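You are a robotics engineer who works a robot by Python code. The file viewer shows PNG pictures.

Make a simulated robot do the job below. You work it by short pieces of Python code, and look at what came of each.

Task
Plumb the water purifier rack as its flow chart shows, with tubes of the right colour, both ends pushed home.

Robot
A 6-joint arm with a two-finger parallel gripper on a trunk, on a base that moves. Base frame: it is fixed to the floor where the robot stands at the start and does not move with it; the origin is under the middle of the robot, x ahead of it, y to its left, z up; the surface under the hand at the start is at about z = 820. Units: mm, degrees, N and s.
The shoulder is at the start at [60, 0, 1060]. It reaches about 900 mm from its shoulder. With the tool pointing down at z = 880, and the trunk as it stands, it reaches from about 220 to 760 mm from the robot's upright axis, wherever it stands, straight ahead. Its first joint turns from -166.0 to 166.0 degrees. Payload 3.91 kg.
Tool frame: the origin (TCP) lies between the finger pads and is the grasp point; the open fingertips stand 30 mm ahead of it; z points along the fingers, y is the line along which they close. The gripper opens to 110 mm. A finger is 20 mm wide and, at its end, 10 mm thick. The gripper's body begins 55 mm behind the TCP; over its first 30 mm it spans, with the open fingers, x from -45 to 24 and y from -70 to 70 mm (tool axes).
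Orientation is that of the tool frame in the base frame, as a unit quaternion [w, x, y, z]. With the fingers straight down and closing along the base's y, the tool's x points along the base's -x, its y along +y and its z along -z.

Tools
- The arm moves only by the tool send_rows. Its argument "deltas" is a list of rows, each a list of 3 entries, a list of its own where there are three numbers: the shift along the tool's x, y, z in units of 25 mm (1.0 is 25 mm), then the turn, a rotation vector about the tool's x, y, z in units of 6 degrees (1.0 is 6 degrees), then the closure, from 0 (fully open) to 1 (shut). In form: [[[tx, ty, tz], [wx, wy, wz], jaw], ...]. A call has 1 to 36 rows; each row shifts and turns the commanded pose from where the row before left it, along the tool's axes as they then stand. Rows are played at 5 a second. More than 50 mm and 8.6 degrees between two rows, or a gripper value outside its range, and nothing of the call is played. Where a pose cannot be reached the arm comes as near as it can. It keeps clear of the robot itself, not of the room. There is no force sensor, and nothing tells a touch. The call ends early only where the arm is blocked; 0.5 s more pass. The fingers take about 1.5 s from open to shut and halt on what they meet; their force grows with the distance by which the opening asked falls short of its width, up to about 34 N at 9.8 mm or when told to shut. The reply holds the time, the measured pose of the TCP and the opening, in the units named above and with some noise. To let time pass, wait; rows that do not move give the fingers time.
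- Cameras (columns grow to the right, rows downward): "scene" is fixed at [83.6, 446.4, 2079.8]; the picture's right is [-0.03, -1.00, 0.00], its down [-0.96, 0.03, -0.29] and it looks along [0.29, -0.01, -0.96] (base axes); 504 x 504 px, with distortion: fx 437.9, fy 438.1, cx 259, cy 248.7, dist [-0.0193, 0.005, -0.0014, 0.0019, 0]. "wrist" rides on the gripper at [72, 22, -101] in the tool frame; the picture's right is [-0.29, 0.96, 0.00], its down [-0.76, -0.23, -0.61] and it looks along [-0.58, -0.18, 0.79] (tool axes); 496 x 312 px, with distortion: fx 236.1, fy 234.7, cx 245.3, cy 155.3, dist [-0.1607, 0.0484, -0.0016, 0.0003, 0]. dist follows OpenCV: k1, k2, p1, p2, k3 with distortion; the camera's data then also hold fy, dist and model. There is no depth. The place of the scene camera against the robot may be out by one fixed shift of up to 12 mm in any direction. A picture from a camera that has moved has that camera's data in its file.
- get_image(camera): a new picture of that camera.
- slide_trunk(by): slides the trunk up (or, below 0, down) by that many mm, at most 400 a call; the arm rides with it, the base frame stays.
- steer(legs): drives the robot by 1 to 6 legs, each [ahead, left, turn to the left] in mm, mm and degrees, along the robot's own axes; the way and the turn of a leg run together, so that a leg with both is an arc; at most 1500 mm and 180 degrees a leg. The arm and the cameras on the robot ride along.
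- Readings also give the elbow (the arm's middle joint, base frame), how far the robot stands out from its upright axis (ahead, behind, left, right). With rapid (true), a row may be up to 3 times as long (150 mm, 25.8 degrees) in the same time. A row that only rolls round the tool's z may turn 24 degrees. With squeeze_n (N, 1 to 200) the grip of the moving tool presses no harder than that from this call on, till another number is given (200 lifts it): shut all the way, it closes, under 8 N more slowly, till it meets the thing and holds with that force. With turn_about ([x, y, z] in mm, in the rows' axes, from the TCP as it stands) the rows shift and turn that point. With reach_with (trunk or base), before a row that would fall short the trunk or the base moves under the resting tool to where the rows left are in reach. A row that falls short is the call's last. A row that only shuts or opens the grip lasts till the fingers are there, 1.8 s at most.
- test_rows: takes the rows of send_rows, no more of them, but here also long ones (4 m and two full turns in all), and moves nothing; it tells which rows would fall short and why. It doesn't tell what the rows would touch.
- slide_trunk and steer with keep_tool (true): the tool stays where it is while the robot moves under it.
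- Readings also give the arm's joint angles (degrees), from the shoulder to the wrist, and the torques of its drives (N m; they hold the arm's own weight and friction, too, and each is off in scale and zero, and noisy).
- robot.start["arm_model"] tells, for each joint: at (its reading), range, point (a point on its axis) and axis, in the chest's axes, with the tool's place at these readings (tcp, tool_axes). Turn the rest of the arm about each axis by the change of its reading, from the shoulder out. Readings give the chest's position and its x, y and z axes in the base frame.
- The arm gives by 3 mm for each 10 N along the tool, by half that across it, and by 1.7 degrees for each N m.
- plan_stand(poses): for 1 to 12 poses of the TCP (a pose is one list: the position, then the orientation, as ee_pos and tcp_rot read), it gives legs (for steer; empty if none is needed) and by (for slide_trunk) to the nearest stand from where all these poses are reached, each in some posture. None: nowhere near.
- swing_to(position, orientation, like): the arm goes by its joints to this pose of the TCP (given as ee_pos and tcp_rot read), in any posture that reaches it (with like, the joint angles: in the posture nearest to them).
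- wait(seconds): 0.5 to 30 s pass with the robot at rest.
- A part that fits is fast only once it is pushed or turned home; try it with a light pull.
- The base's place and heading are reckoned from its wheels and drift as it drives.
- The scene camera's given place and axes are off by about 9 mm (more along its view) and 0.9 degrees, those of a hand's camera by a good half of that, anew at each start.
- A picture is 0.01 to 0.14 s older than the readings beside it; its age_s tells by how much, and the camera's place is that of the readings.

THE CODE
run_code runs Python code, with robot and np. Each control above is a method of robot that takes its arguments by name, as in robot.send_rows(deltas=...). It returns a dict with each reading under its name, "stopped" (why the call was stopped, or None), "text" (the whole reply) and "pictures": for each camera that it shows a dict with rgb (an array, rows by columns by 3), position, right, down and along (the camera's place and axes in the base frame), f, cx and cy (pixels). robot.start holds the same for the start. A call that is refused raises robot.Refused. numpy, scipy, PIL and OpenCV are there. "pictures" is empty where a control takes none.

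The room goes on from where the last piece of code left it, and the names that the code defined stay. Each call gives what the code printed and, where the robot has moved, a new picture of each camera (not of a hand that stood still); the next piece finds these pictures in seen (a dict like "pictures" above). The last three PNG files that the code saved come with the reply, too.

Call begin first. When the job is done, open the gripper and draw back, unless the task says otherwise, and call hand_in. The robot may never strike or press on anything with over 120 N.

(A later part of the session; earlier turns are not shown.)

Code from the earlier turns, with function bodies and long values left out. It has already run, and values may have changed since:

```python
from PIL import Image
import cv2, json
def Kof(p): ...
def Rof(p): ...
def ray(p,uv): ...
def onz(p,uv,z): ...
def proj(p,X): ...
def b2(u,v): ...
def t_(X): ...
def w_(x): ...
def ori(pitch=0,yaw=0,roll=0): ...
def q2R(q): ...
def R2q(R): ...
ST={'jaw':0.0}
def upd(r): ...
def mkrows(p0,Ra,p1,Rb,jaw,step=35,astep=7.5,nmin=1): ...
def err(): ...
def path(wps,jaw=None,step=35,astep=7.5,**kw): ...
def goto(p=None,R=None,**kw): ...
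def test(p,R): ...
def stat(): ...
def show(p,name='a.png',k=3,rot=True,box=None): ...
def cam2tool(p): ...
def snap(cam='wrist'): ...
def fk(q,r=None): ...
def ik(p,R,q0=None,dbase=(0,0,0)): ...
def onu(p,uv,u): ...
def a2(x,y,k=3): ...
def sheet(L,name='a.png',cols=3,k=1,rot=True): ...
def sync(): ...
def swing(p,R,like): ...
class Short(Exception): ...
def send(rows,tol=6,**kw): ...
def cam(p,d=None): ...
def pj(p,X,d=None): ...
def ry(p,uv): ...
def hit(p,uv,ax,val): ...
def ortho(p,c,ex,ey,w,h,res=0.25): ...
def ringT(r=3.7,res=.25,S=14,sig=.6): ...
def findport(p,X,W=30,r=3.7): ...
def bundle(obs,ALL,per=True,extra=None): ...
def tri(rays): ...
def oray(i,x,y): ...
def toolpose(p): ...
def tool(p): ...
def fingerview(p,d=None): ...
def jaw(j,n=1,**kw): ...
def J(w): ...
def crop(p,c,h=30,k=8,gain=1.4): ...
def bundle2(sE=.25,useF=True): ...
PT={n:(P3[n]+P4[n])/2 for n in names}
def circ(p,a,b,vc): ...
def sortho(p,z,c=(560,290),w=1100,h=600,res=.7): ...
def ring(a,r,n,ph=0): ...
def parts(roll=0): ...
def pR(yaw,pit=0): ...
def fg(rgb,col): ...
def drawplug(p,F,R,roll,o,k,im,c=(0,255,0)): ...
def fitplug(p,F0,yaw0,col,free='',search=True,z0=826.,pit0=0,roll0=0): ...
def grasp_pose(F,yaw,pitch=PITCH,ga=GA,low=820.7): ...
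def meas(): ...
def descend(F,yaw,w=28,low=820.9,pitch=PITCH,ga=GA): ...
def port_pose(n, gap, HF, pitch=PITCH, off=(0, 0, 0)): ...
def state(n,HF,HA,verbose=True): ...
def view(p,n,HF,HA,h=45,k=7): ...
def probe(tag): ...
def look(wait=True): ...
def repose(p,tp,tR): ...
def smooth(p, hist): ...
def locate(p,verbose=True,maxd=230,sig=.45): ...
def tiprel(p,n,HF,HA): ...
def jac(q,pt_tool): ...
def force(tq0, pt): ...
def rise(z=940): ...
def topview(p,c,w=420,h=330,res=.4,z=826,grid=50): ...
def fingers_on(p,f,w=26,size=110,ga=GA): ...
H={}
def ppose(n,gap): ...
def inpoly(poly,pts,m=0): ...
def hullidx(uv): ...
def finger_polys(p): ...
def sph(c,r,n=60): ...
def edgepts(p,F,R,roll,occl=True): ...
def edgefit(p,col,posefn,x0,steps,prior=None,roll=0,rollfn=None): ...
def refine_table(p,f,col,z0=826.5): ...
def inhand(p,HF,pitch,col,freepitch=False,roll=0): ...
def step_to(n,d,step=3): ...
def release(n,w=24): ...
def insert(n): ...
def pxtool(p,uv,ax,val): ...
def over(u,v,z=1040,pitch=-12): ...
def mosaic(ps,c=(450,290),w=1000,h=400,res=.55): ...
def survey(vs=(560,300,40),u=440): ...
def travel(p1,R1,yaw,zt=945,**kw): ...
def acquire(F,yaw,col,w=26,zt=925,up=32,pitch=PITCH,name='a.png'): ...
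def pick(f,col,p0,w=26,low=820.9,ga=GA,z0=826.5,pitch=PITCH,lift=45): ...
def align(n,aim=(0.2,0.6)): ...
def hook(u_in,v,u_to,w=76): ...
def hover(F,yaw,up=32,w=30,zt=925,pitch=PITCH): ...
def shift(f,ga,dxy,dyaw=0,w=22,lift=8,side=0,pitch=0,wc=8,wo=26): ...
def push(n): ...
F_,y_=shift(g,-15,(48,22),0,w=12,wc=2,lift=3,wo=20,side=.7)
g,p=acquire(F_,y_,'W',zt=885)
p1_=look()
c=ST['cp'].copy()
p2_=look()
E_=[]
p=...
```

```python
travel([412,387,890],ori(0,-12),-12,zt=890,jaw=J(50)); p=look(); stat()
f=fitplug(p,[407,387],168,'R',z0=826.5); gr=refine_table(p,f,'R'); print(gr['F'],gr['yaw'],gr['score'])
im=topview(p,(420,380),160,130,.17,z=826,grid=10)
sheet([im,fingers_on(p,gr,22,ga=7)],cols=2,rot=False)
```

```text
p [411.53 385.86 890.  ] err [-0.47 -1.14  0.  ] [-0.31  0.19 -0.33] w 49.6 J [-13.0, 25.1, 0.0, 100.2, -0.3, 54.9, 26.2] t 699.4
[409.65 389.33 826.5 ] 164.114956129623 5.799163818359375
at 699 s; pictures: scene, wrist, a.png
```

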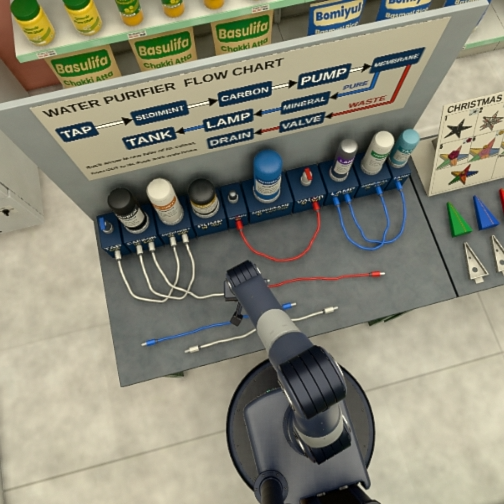

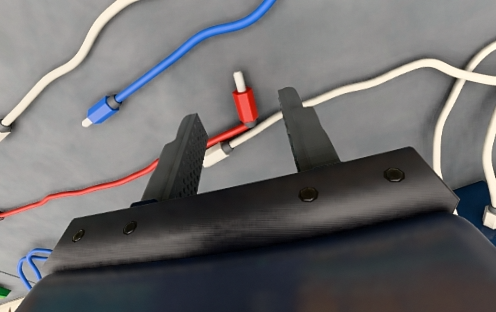

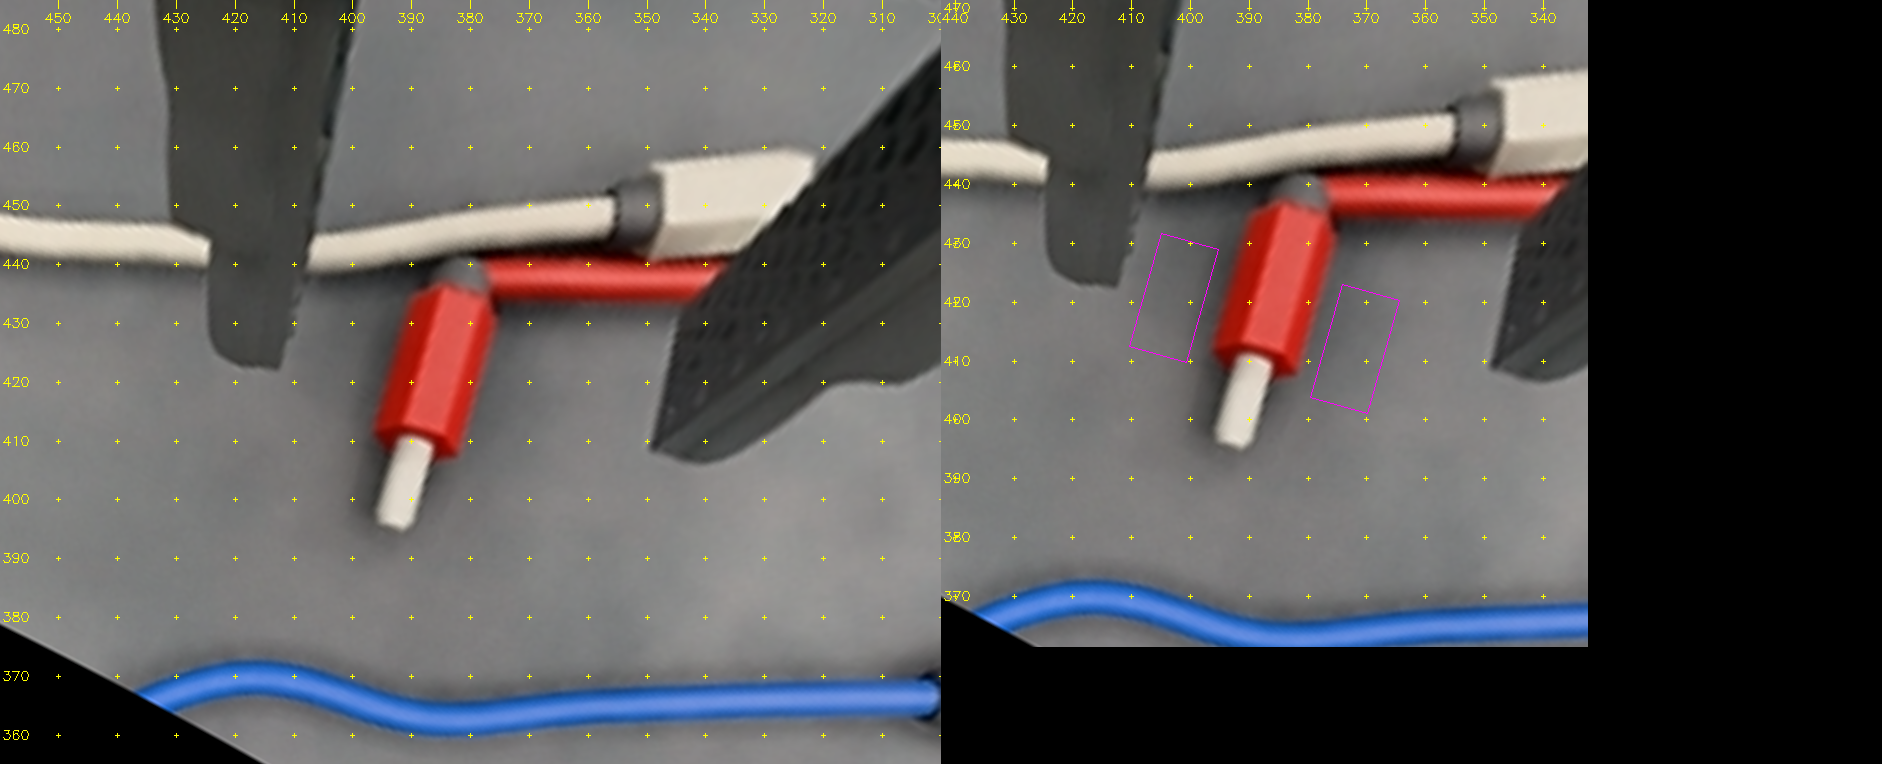

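```python
Pp,R=grasp_pose(gr['F'],gr['yaw']); print(ik(Pp,R,[-10,35,0,90,0,70,-150]),ik(Pp+[0,0,90],R,[-10,35,0,90,0,70,-150]))
g,p=acquire(gr['F'],gr['yaw'],'R',zt=920,w=22); stat()
Image.fromarray(fingers_on(p,g,22,ga=12.5)).save('b.png')
```

```text
(array([  -9.,   38.,   -0.,   89.,    7.,   67., -158.]), np.float64(0.0)) (array([  -9.,   30.,   -0.,   84.,    6.,   80., -157.]), np.float64(0.0))
region [409.38 390.43 826.5 ] 164.0 391 edge [409.35 390.45 826.5 ] 163.6 5.98
p [428.89 383.73 882.9 ] err [-0.87  0.12 -1.37] [-0.1   0.32 -0.11] w 35.5 J [-8.6, 34.7, 0.0, 88.0, 6.7, 71.4, -157.6] t 705.8
at 706 s; pictures: scene, wrist, a.png, b.png
```

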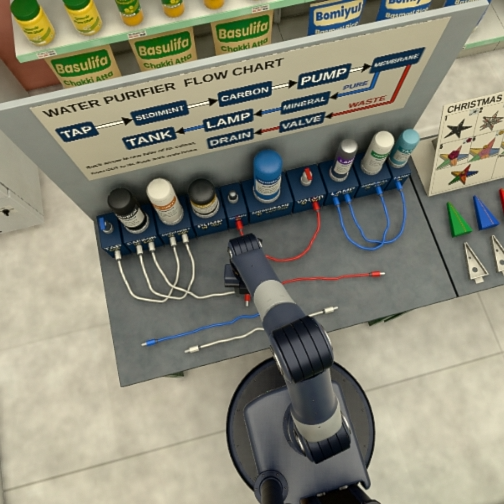

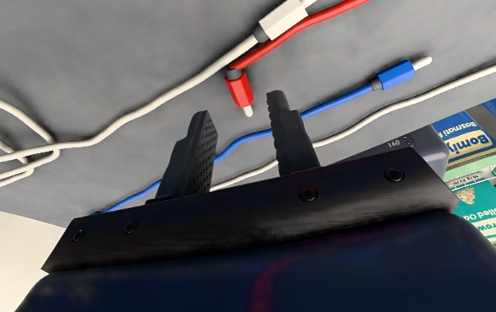

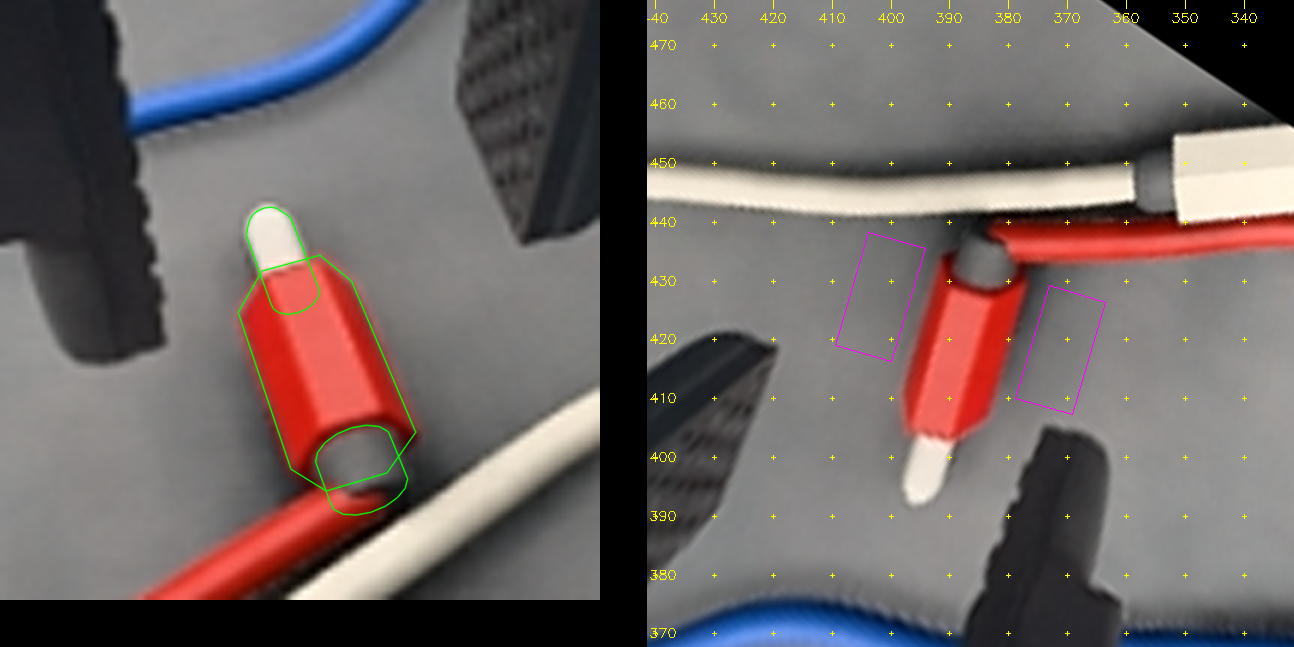

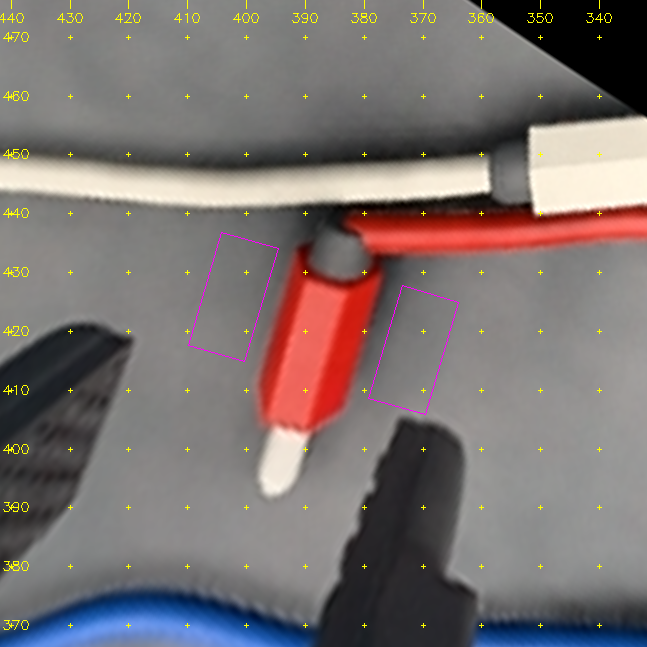

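```python
ims=pick(g,'R',p,lift=0,w=22,ga=13.5)
c=ST['cp'].copy()
path([(c+[-10,3,6],ori(15,150),5),(c+[-28,8,25],ori(15,110),10),(c+[-20,0,85],ori(15,90),15)]); p=look(); ims.append(view(p,None,H['F'],H['A'],k=5))
Pp,R=ppose('MEM_W',36)
path([([500,310,950],ori(15,55),18),([570,265,935],ori(15,15),18),(Pp+[0,0,20],R,12),(Pp,R,10)]); p=look(); stat()
sheet(ims+[view(p,None,H['F'],H['A'],k=5)],cols=4)
```

```text
pre-close HF [-13.05  -0.46  30.14] HA [-0.97  0.    0.26] score 4.8 off [-0.15  0.32 -0.56] F [ 0.1 -0.2  0.2] [ 0.1  0.  -0.1]
width 13.8 13.8
p [578.57 257.43 894.8 ] err [-0.94 -0.92 -0.75] [-0.25  0.35 -0.48] w 13.8 J [5.2, 38.6, 0.0, 78.7, 1.3, 47.9, -5.2] t 720.4
at 720 s; pictures: scene, wrist, a.png
```

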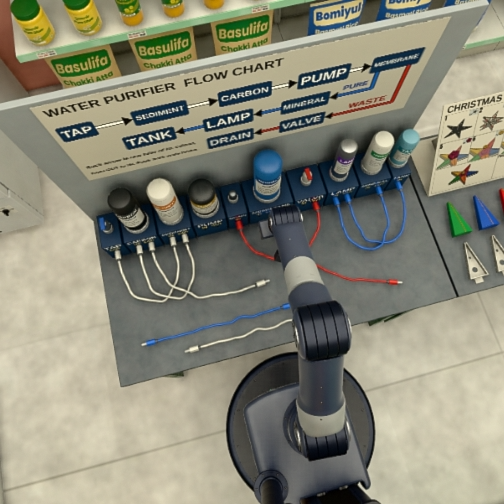

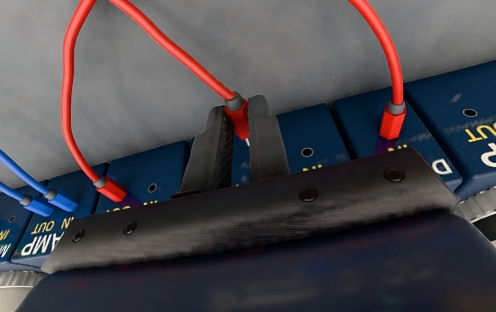

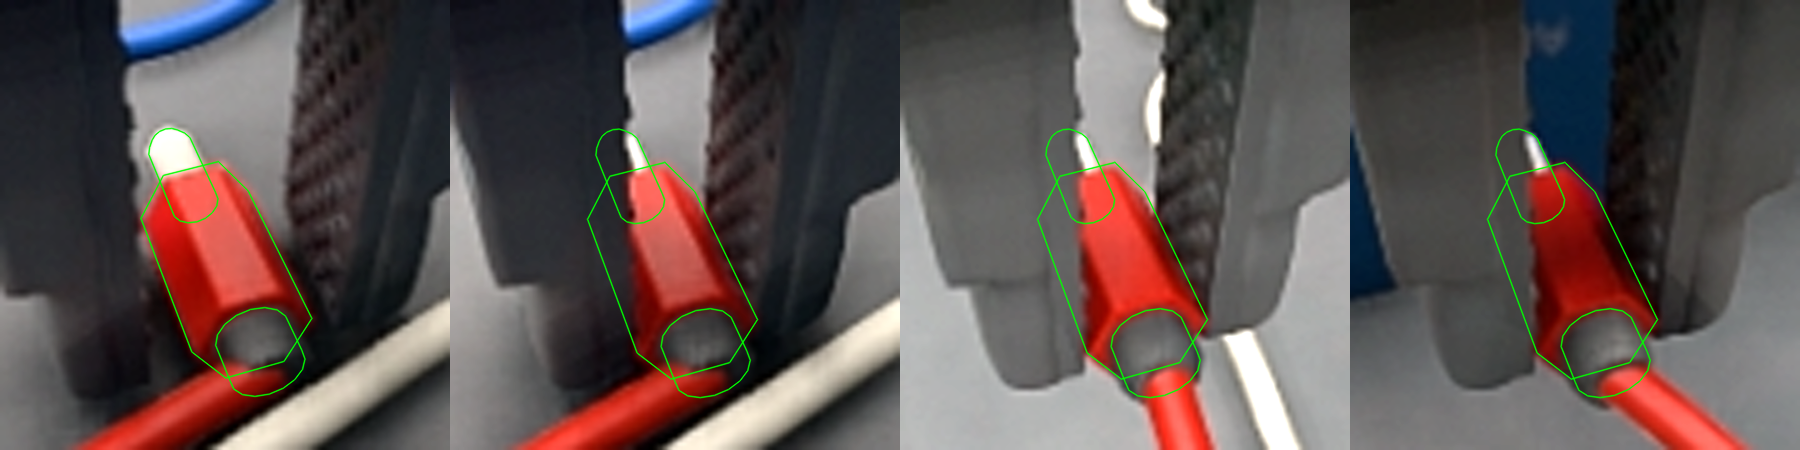

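```python
ok=insert('MEM_W')
if ok:
    p=over(390,30,1000,-8); Image.fromarray(topview(p,(410,30),500,300)).save('a.png')
```

```text
in hand [-12.77   0.31  30.06] [-0.29  0.31] 4.3 w 13.8
  ports [('MEM_I', [-0.2, -1.2]), ('VAL_I', [-0.8, -1.2])]
tip [-4.93 -0.47 -0.03]
tip [-3.19  0.24  0.46]
  cmd 2.0 tip [1.7 1.  1. ] F [0.1 0.4 0.5] w 13.8
  cmd 5.0 tip [ 4.2 -0.2  0. ] F [ 2.1  0.8 -0.6] w 13.8
  cmd 8.0 tip [ 6.1 -0.2 -0. ] F [ 4.2 -0.2 -1.2] w 13.8
  cmd 13.0 tip [10.3 -0.3 -0. ] F [ 6.9 -0.7 -1.3] w 13.8
  cmd 17.0 tip [11.3 -0.3 -0.1] F [11.2  0.2 -2.4] w 13.8
  cmd 20.0 tip [15.2 -0.1  0.3] F [ 9.7  0.1 -0.8] w 13.8
  cmd 23.0 tip [15.3 -0.1  0.2] F [14.8  0.1 -0.5] w 13.8
  cmd 25.0 tip [15.3 -0.1  0.2] F [19.   1.  -0.8] w 13.8
  cmd 27.0 tip [15.3  0.   0.1] F [23.2  0.1 -1.6] w 13.8
slip [-0.18  0.36] depth 15.1
  cmd 16.3 tip [15.2 -0.1  0.2] F [1.4 0.8 2. ] w 13.8
  cmd 13.1 tip [15.5 -0.1 -0.1] F [-5.   0.2  1. ] w 13.8
  cmd 21.3 tip [15.2  0.   0.1] F [13.  -0.1 -0.8] w 13.8
  cmd 16.8 tip [15.4 -0.2 -0.1] F [2.1 0.7 1.4] w 13.8
MEM_W {'depth': 15.1, 'push': 23.2, 'pull': -5.0, 'ok': True}
at 745 s; pictures: scene, wrist, b.png, a.png
```

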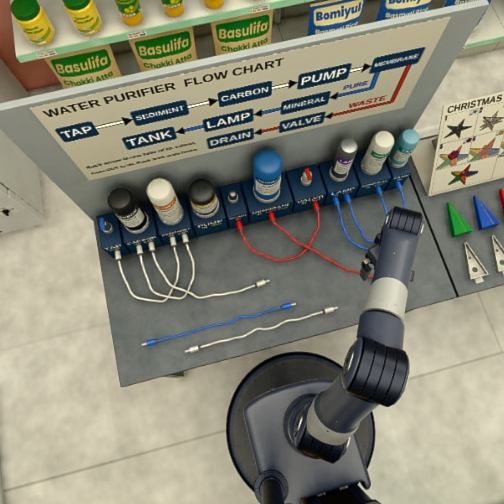

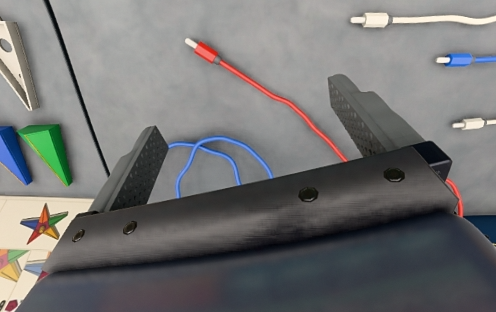

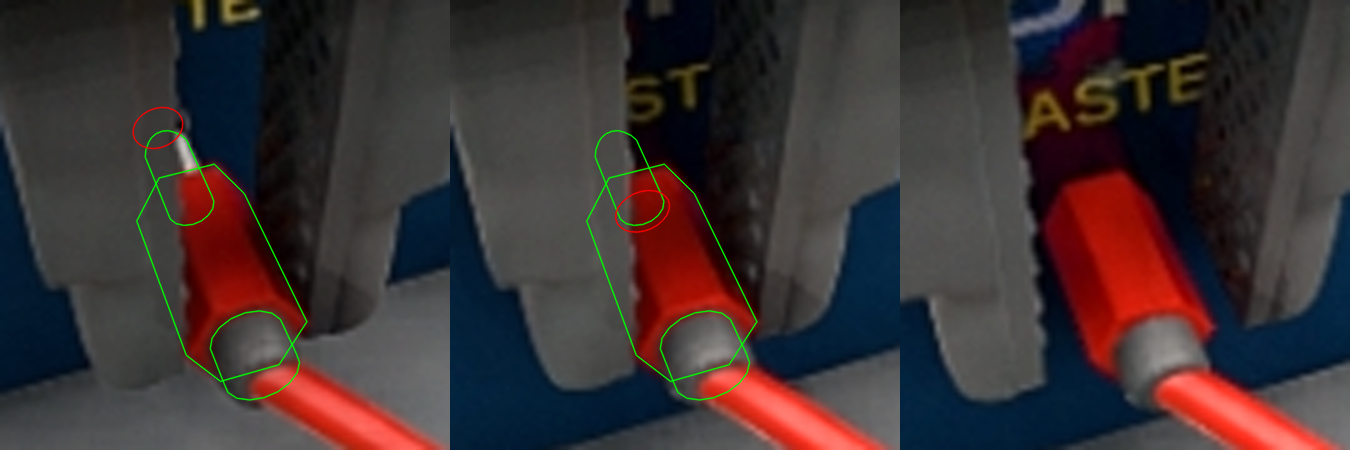

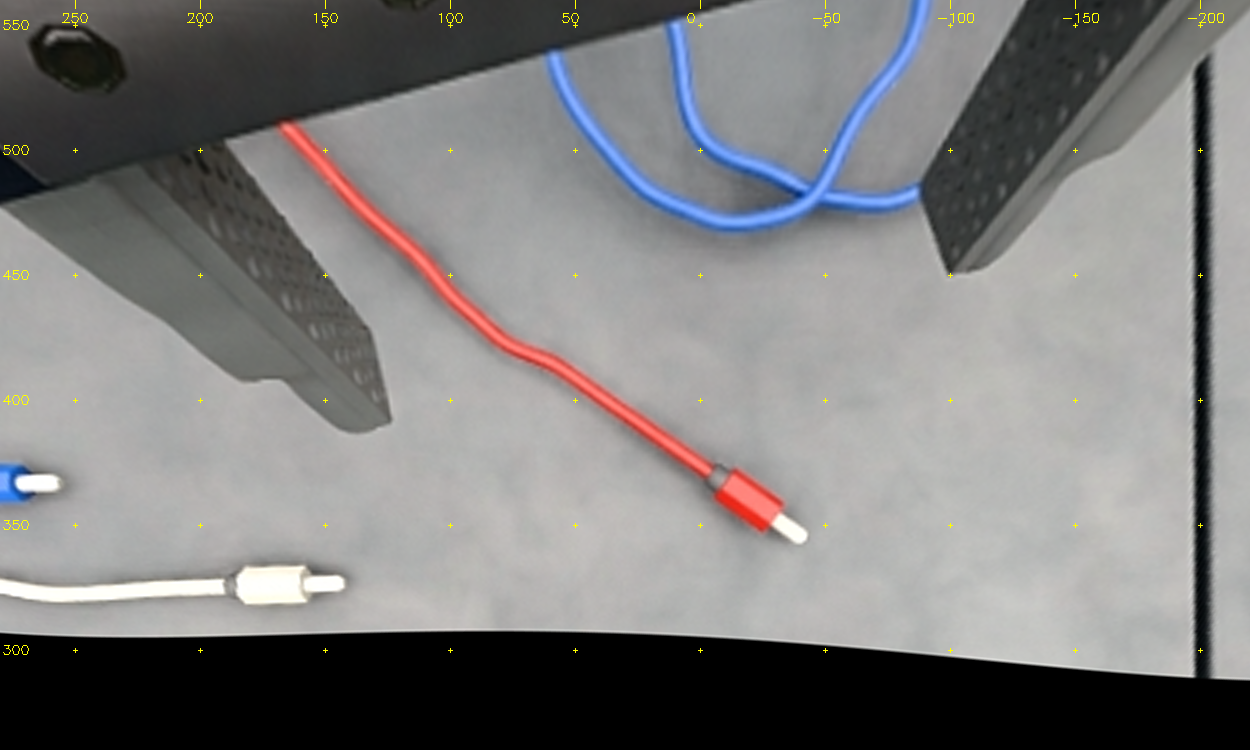

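```python
g,p=acquire([353,-30],-125,'R'); stat()
```

```text
region [351.82 -29.97 826.5 ] -125.7 400 edge [351.93 -29.86 826.5 ] -125.5 6.08
p [363.16 -13.   885.5 ] err [-1.83 -0.13  1.23] [-0.06  0.42 -0.14] w 35.9 J [37.5, 33.8, 0.0, 88.9, -17.9, 58.3, 97.9] t 750.7
at 751 s; pictures: scene, wrist, a.png
```

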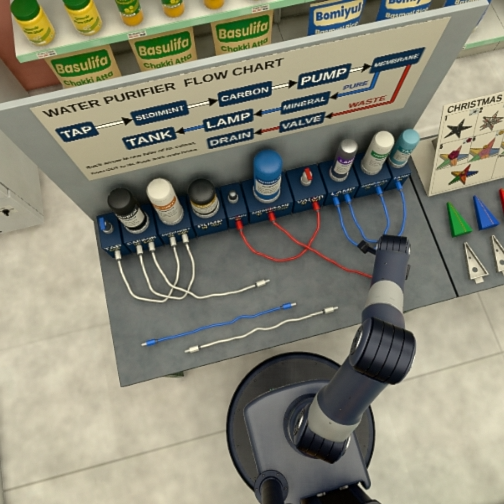

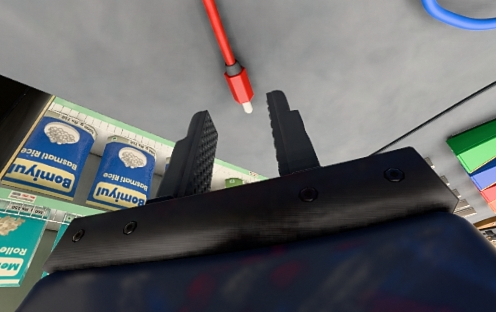

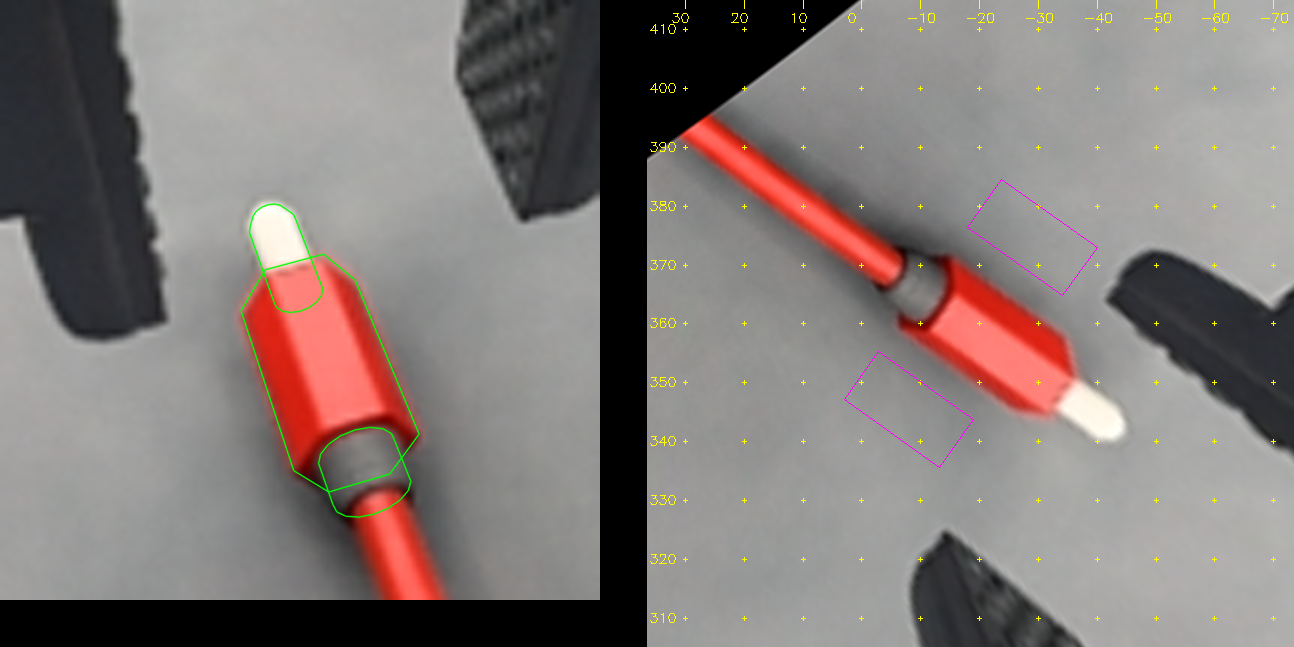

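```python
ims=pick(g,'R',p,lift=60)
Pp,R=ppose('VAL_I',36)
path([([430,5,930],ori(15,-75),15),([500,70,940],ori(15,-30),15),([560,145,940],ori(15,-3),15),(Pp+[0,0,30],R,12)]); p=look(); ims.append(view(p,None,H['F'],H['A'],k=5)); stat()
sheet(ims,cols=4)
```

```text
pre-close HF [-12.17   0.84  30.18] HA [-0.96  0.    0.26] score 5.2 off [-1.72  0.18  1.42] F [ 0.  -0.1 -0. ] [-0.  -0.3  0.2]
width 13.6 13.6
p [579.66 158.7  925.3 ] err [-1.16 -0.76 -0.53] [-0.09 -0.14 -0.33] w 13.6 J [16.4, 38.7, 0.0, 72.6, 4.9, 54.1, -18.1] t 765.1
at 765 s; pictures: scene, wrist, a.png
```

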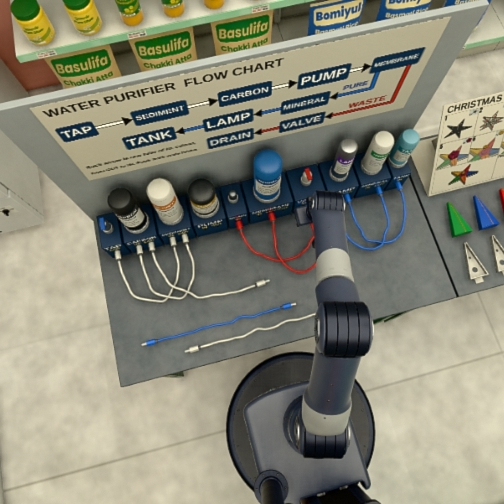

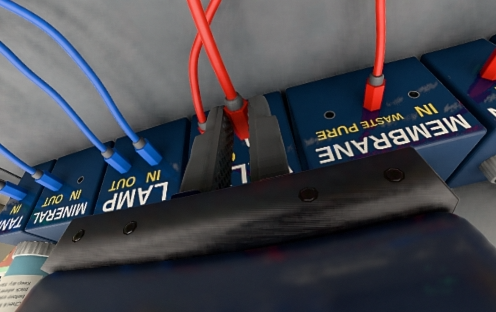

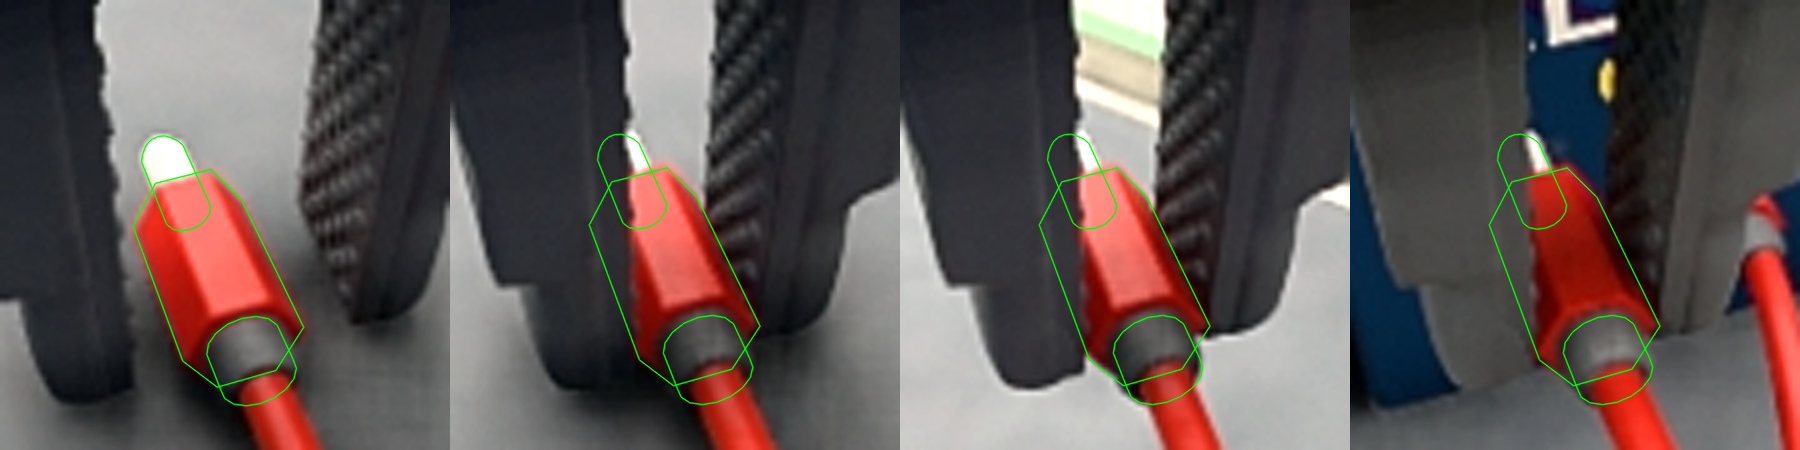

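```python
Pp,R=ppose('VAL_I',32); goto(Pp,R,step=8)
ok=insert('VAL_I')
if ok:
    p=over(420,330,1000,-8); Image.fromarray(topview(p,(440,340),500,300)).save('a.png')
```

```text
in hand [-13.     0.22  30.4 ] [0.86 0.22] 4.27 w 13.6
  ports [('MEM_P', [0.0, -0.8])]
tip [-4.81  0.03  0.16]
tip [-3.08  0.2   0.32]
  cmd 2.0 tip [3.1 0.5 0.4] F [-0.2  0.   0.2] w 13.6
  cmd 5.0 tip [ 4.2 -0.3  0.3] F [ 2.3 -0.1  1.8] w 13.6
  cmd 8.0 tip [5.7 0.1 0.1] F [4.2 1.  0.7] w 13.6
  cmd 13.0 tip [ 9.4 -0.8 -0.6] F [6.4 0.8 1. ] w 13.6
  cmd 17.0 tip [12. -0.  0.] F [11.8 -0.3  0.3] w 13.6
  cmd 20.0 tip [15.7 -0.2  0.1] F [8.7 0.5 1.2] w 13.6
  cmd 23.0 tip [16.2 -0.1  0.4] F [14.1  1.1 -0.4] w 13.6
  cmd 25.0 tip [15.6 -0.2 -0.7] F [18.2  0.6 -0.7] w 13.6
  cmd 27.0 tip [15.9 -0.3 -0.5] F [20.7  1.4 -1.1] w 13.6
slip [-0.17  0.3 ] depth 15.8
  cmd 16.9 tip [15.3 -0.9  0. ] F [ 2.3 -0.   2.2] w 13.6
  cmd 13.7 tip [15.7 -0.  -0.2] F [-7.6 -0.2  2.9] w 13.6
  cmd 21.9 tip [16.   0.4 -0.6] F [10.3 -1.7  0.4] w 13.6
  cmd 17.4 tip [15.6  0.3  0.4] F [ 2.  -0.1  1.8] w 13.6
VAL_I {'depth': 15.8, 'push': 20.7, 'pull': -7.6, 'ok': True}
at 791 s; pictures: scene, wrist, b.png, a.png
```

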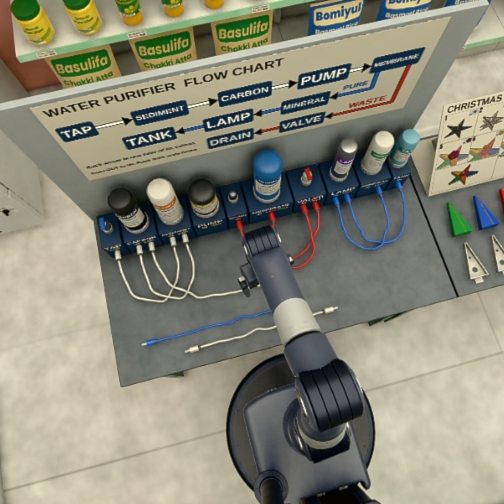

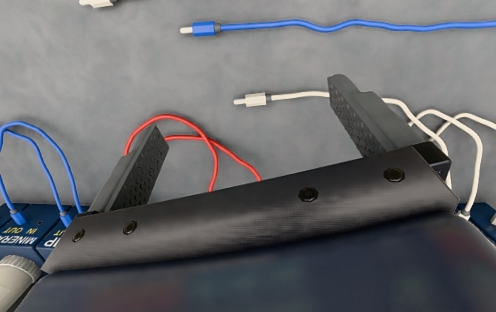

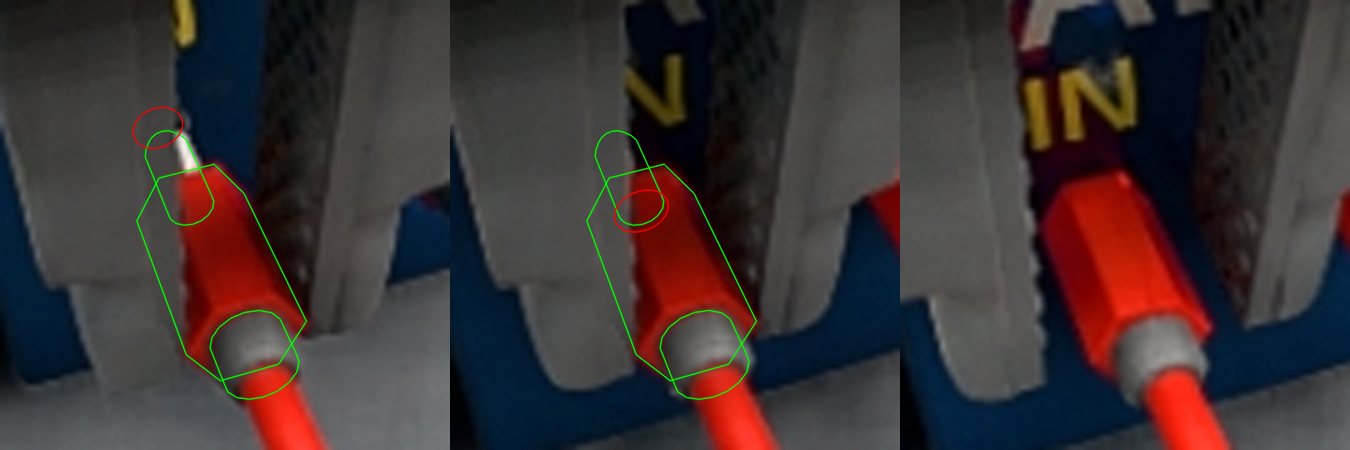

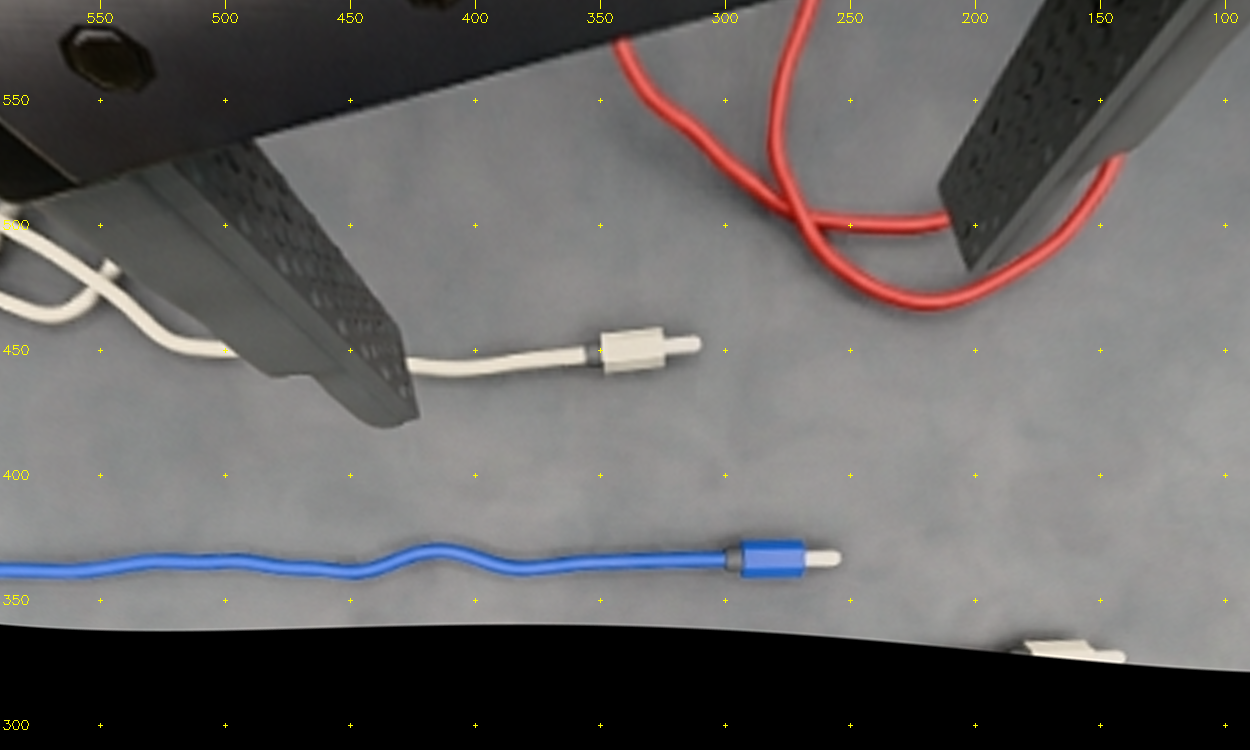

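```python
g,p=acquire([452,325],-87,'W',name='b.png')
assert g['score']>4.5
ims=pick(g,'W',p,lift=60)
Pp,R=ppose('PUM_I',36)
path([([515,385,925],ori(15,-45),15),([565,445,920],ori(15,-8),15),(Pp+[0,0,12],R,12),(Pp,R,10)]); p=look(); stat()
sheet(ims+[view(p,None,H['F'],H['A'],k=5)],cols=4)
```

```text
region [450.93 325.61 826.5 ] -85.3 283 edge [450.97 326.33 826.5 ] -84.8 4.97
pre-close HF [-14.39   0.46  31.15] HA [-0.96  0.    0.27] score 4.3 off [-1.39  0.41 -0.89] F [ 0.  -0.  -0.5] [ 0.2  0.  -0.2]
width 13.1 12.9
p [576.35 454.19 894.2 ] err [-0.67 -2.05 -1.95] [-0.04  0.44 -0.22] w 11.8 J [-17.4, 41.6, 0.0, 73.5, -5.7, 51.0, 21.1] t 807.6
at 808 s; pictures: scene, wrist, b.png, a.png
```

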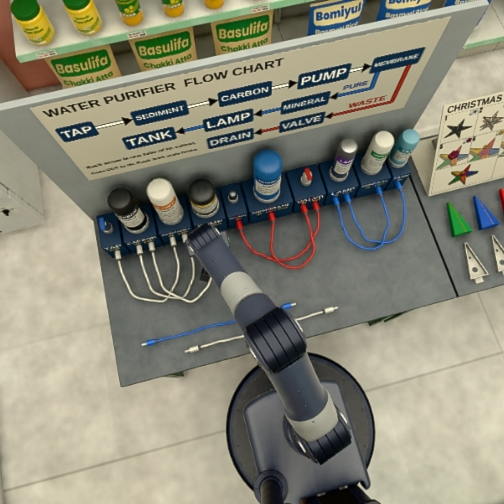

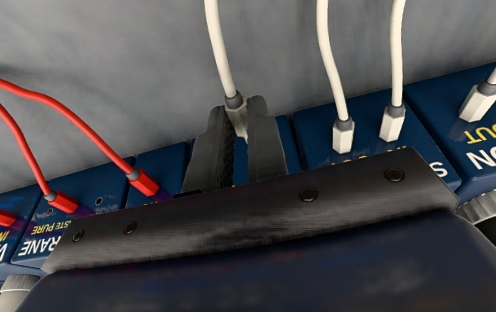

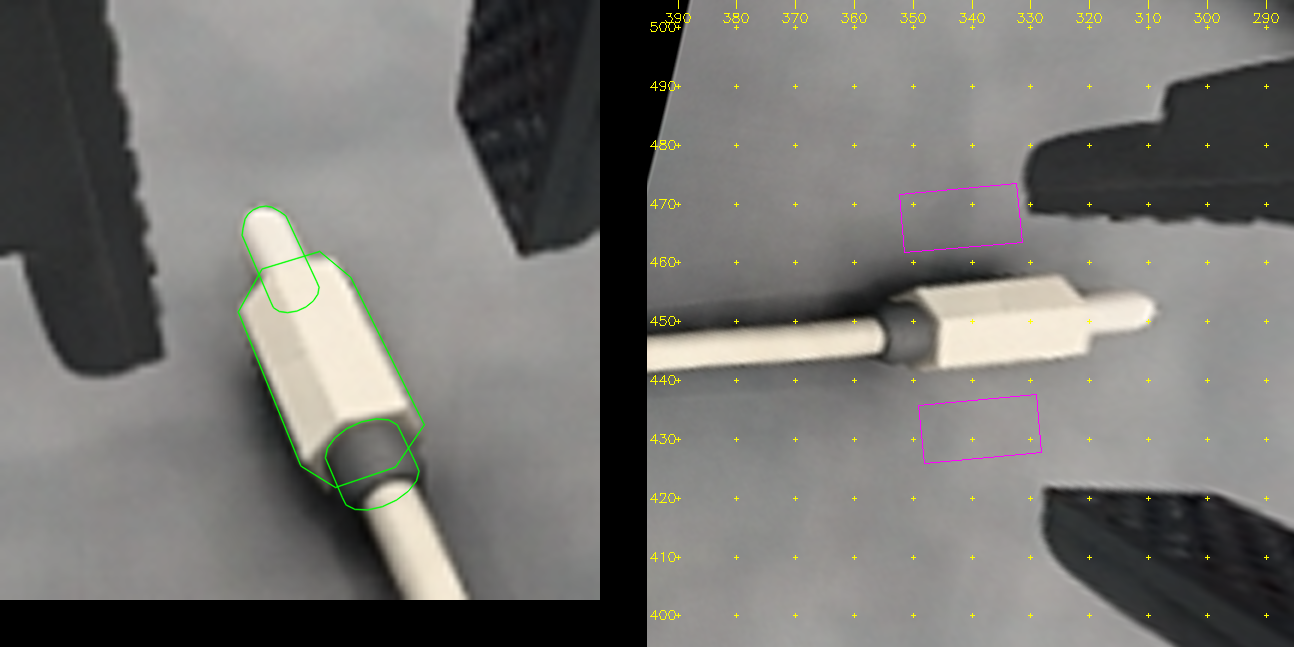

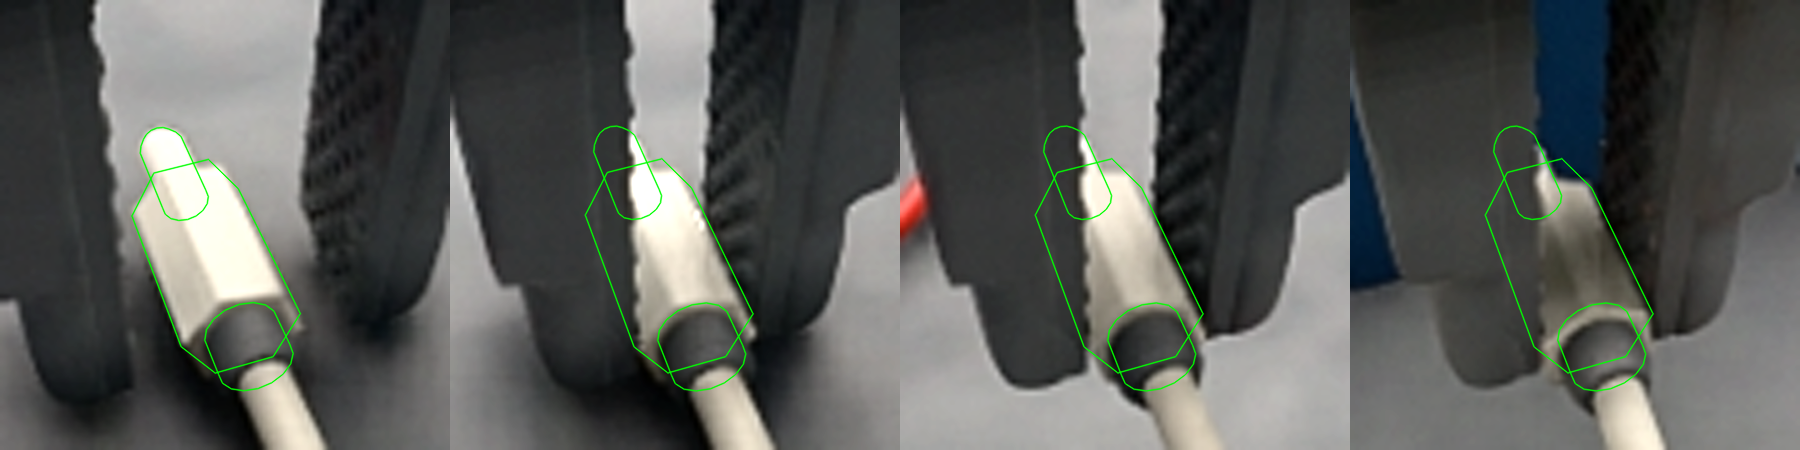

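```python
def view(p,n,HF,HA,h=45,k=7):
    im,o=crop(p,(240,128),h,k,1.2); o=np.array(o); tp,tR=tool(p)
    a=tR@HA; y=tR[:,1]; Rp=np.c_[a,y,np.cross(a,y)]
    drawplug(p,tp+tR@HF,Rp,H.get('roll',0),o,k,im)
    if n:
        uv=(pj(p,PT[n]+ring(0,3.7,24))-o+.5)*k-.5; cv2.polylines(im,[np.round(uv*16).astype(np.int32)],True,(255,0,0),1,cv2.LINE_AA,4)
    return im
_inhand=inhand
def inhand(p,HF,pitch,col,freepitch=False): return _inhand(p,HF,pitch,col,freepitch,roll=H.get('roll',0))
H['roll']=30
upv=np.cross(H['A'],[0,1,0]); print(upv, ori(15)@upv)
HF1=H['F']-0.5*upv-0.8*H['A']
ims=[]
for fp in (False,True):
    F_,A_,x,sc_=inhand(p,HF1,15,'W',fp); print(F_,A_,x,sc_); ims.append(view(p,None,F_,A_,k=9))
sheet(ims,cols=2)
```

```text
[-0.26  0.   -0.97] [-0.  0.  1.]
[-12.23   0.28  31.09] [-0.97  0.    0.26] [-1.3   0.28] 4.378453254699707
[-12.2    0.27  31.19] [-0.96  0.    0.27] [-1.31  0.27 -0.43] 4.381950855255127
at 808 s; pictures: a.png
```

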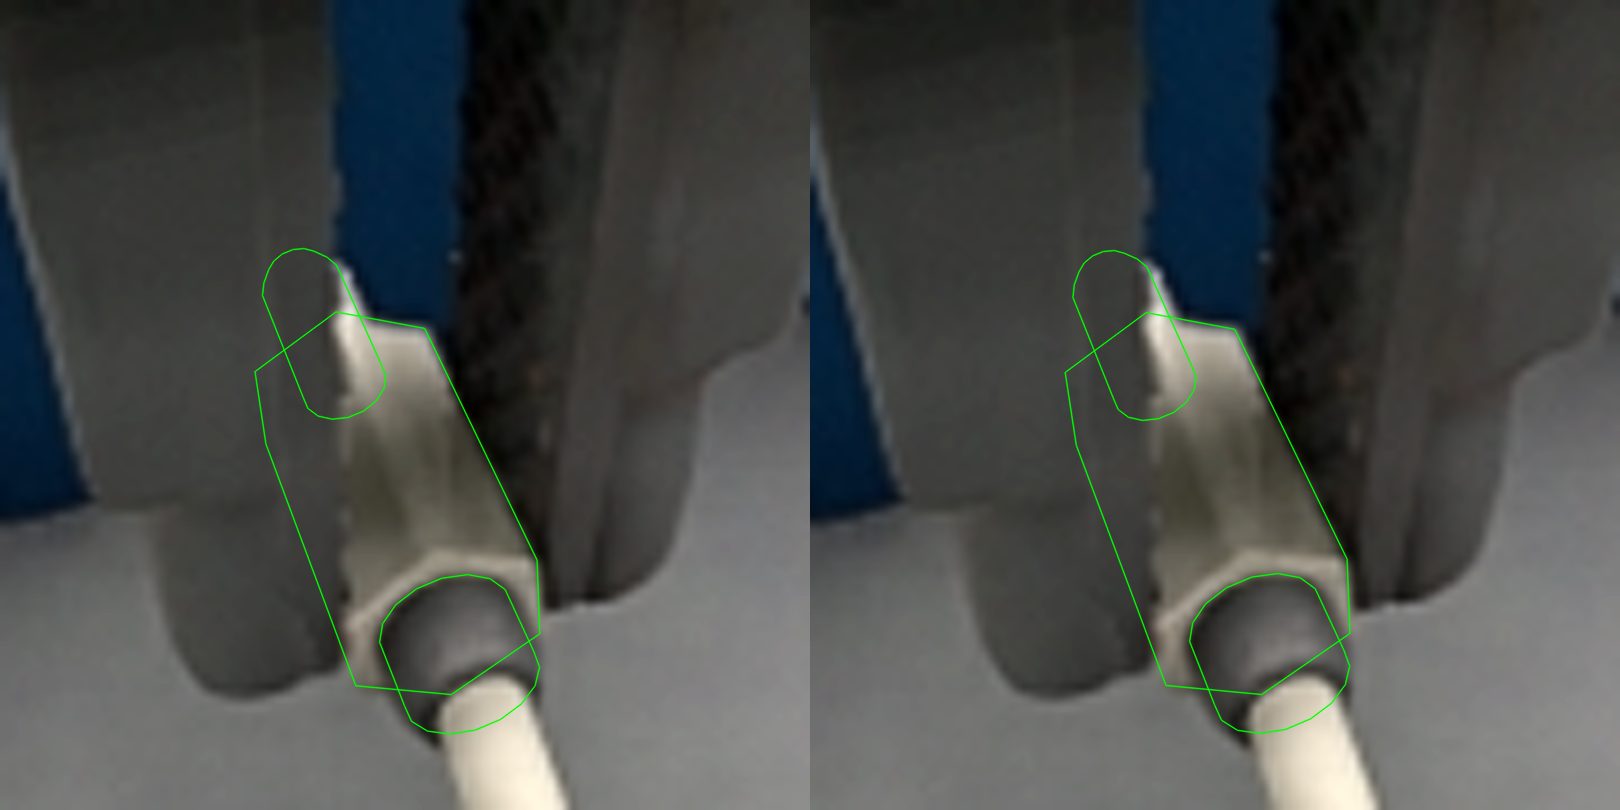

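```python
H['F']=H['F']-1.0*upv-1.5*H['A']
ok=insert('PUM_I')
if ok: H['roll']=0; ps=survey((560,300,40),380)
```

```text
in hand [-12.46   0.16  31.67] [-0.23  0.16] 4.4 w 11.8
  ports []
tip [-5.35 -0.71  0.62]
tip [-3.29 -0.16  0.34]
  cmd 2.0 tip [ 2.9 -0.   0. ] F [-0.5 -0.1  0.9] w 11.8
  cmd 5.0 tip [ 4.6  0.8 -0.5] F [ 1.8 -1.5  0.5] w 11.8
  cmd 8.0 tip [ 5.8 -0.   0.1] F [ 3.8 -0.4 -0.3] w 11.8
  cmd 13.0 tip [10.9  0.4  0.9] F [ 6.3 -0.7  0.6] w 11.8
  cmd 17.0 tip [11.1 -0.   0.6] F [10.9 -2.  -0.6] w 11.8
  cmd 20.0 tip [15.5 -0.3 -0.3] F [ 9.1 -0.2  0.4] w 11.8
  cmd 23.0 tip [15.9 -0.2  0.1] F [14.9 -1.  -0.1] w 11.8
  cmd 25.0 tip [15.6  0.1 -0.5] F [19.2 -1.4 -0.5] w 11.8
  cmd 27.0 tip [15.6  0.2 -0.8] F [23.3 -2.4 -0.8] w 11.8
slip [-0.25  0.19] depth 15.4
  cmd 16.6 tip [15.2 -0.4  0.2] F [ 1.5 -1.5  1.3] w 11.8
  cmd 13.4 tip [15.2 -0.2  0. ] F [-6.1  0.4  2.8] w 11.8
  cmd 21.6 tip [15.2  0.3  0. ] F [12.8  0.4  0.4] w 11.8
  cmd 17.1 tip [15.7 -0.3  0.3] F [ 3.8 -1.5  1.3] w 11.8
PUM_I {'depth': 15.4, 'push': 23.3, 'pull': -6.1, 'ok': True}
at 838 s; pictures: scene, wrist, b.png, a.png
```

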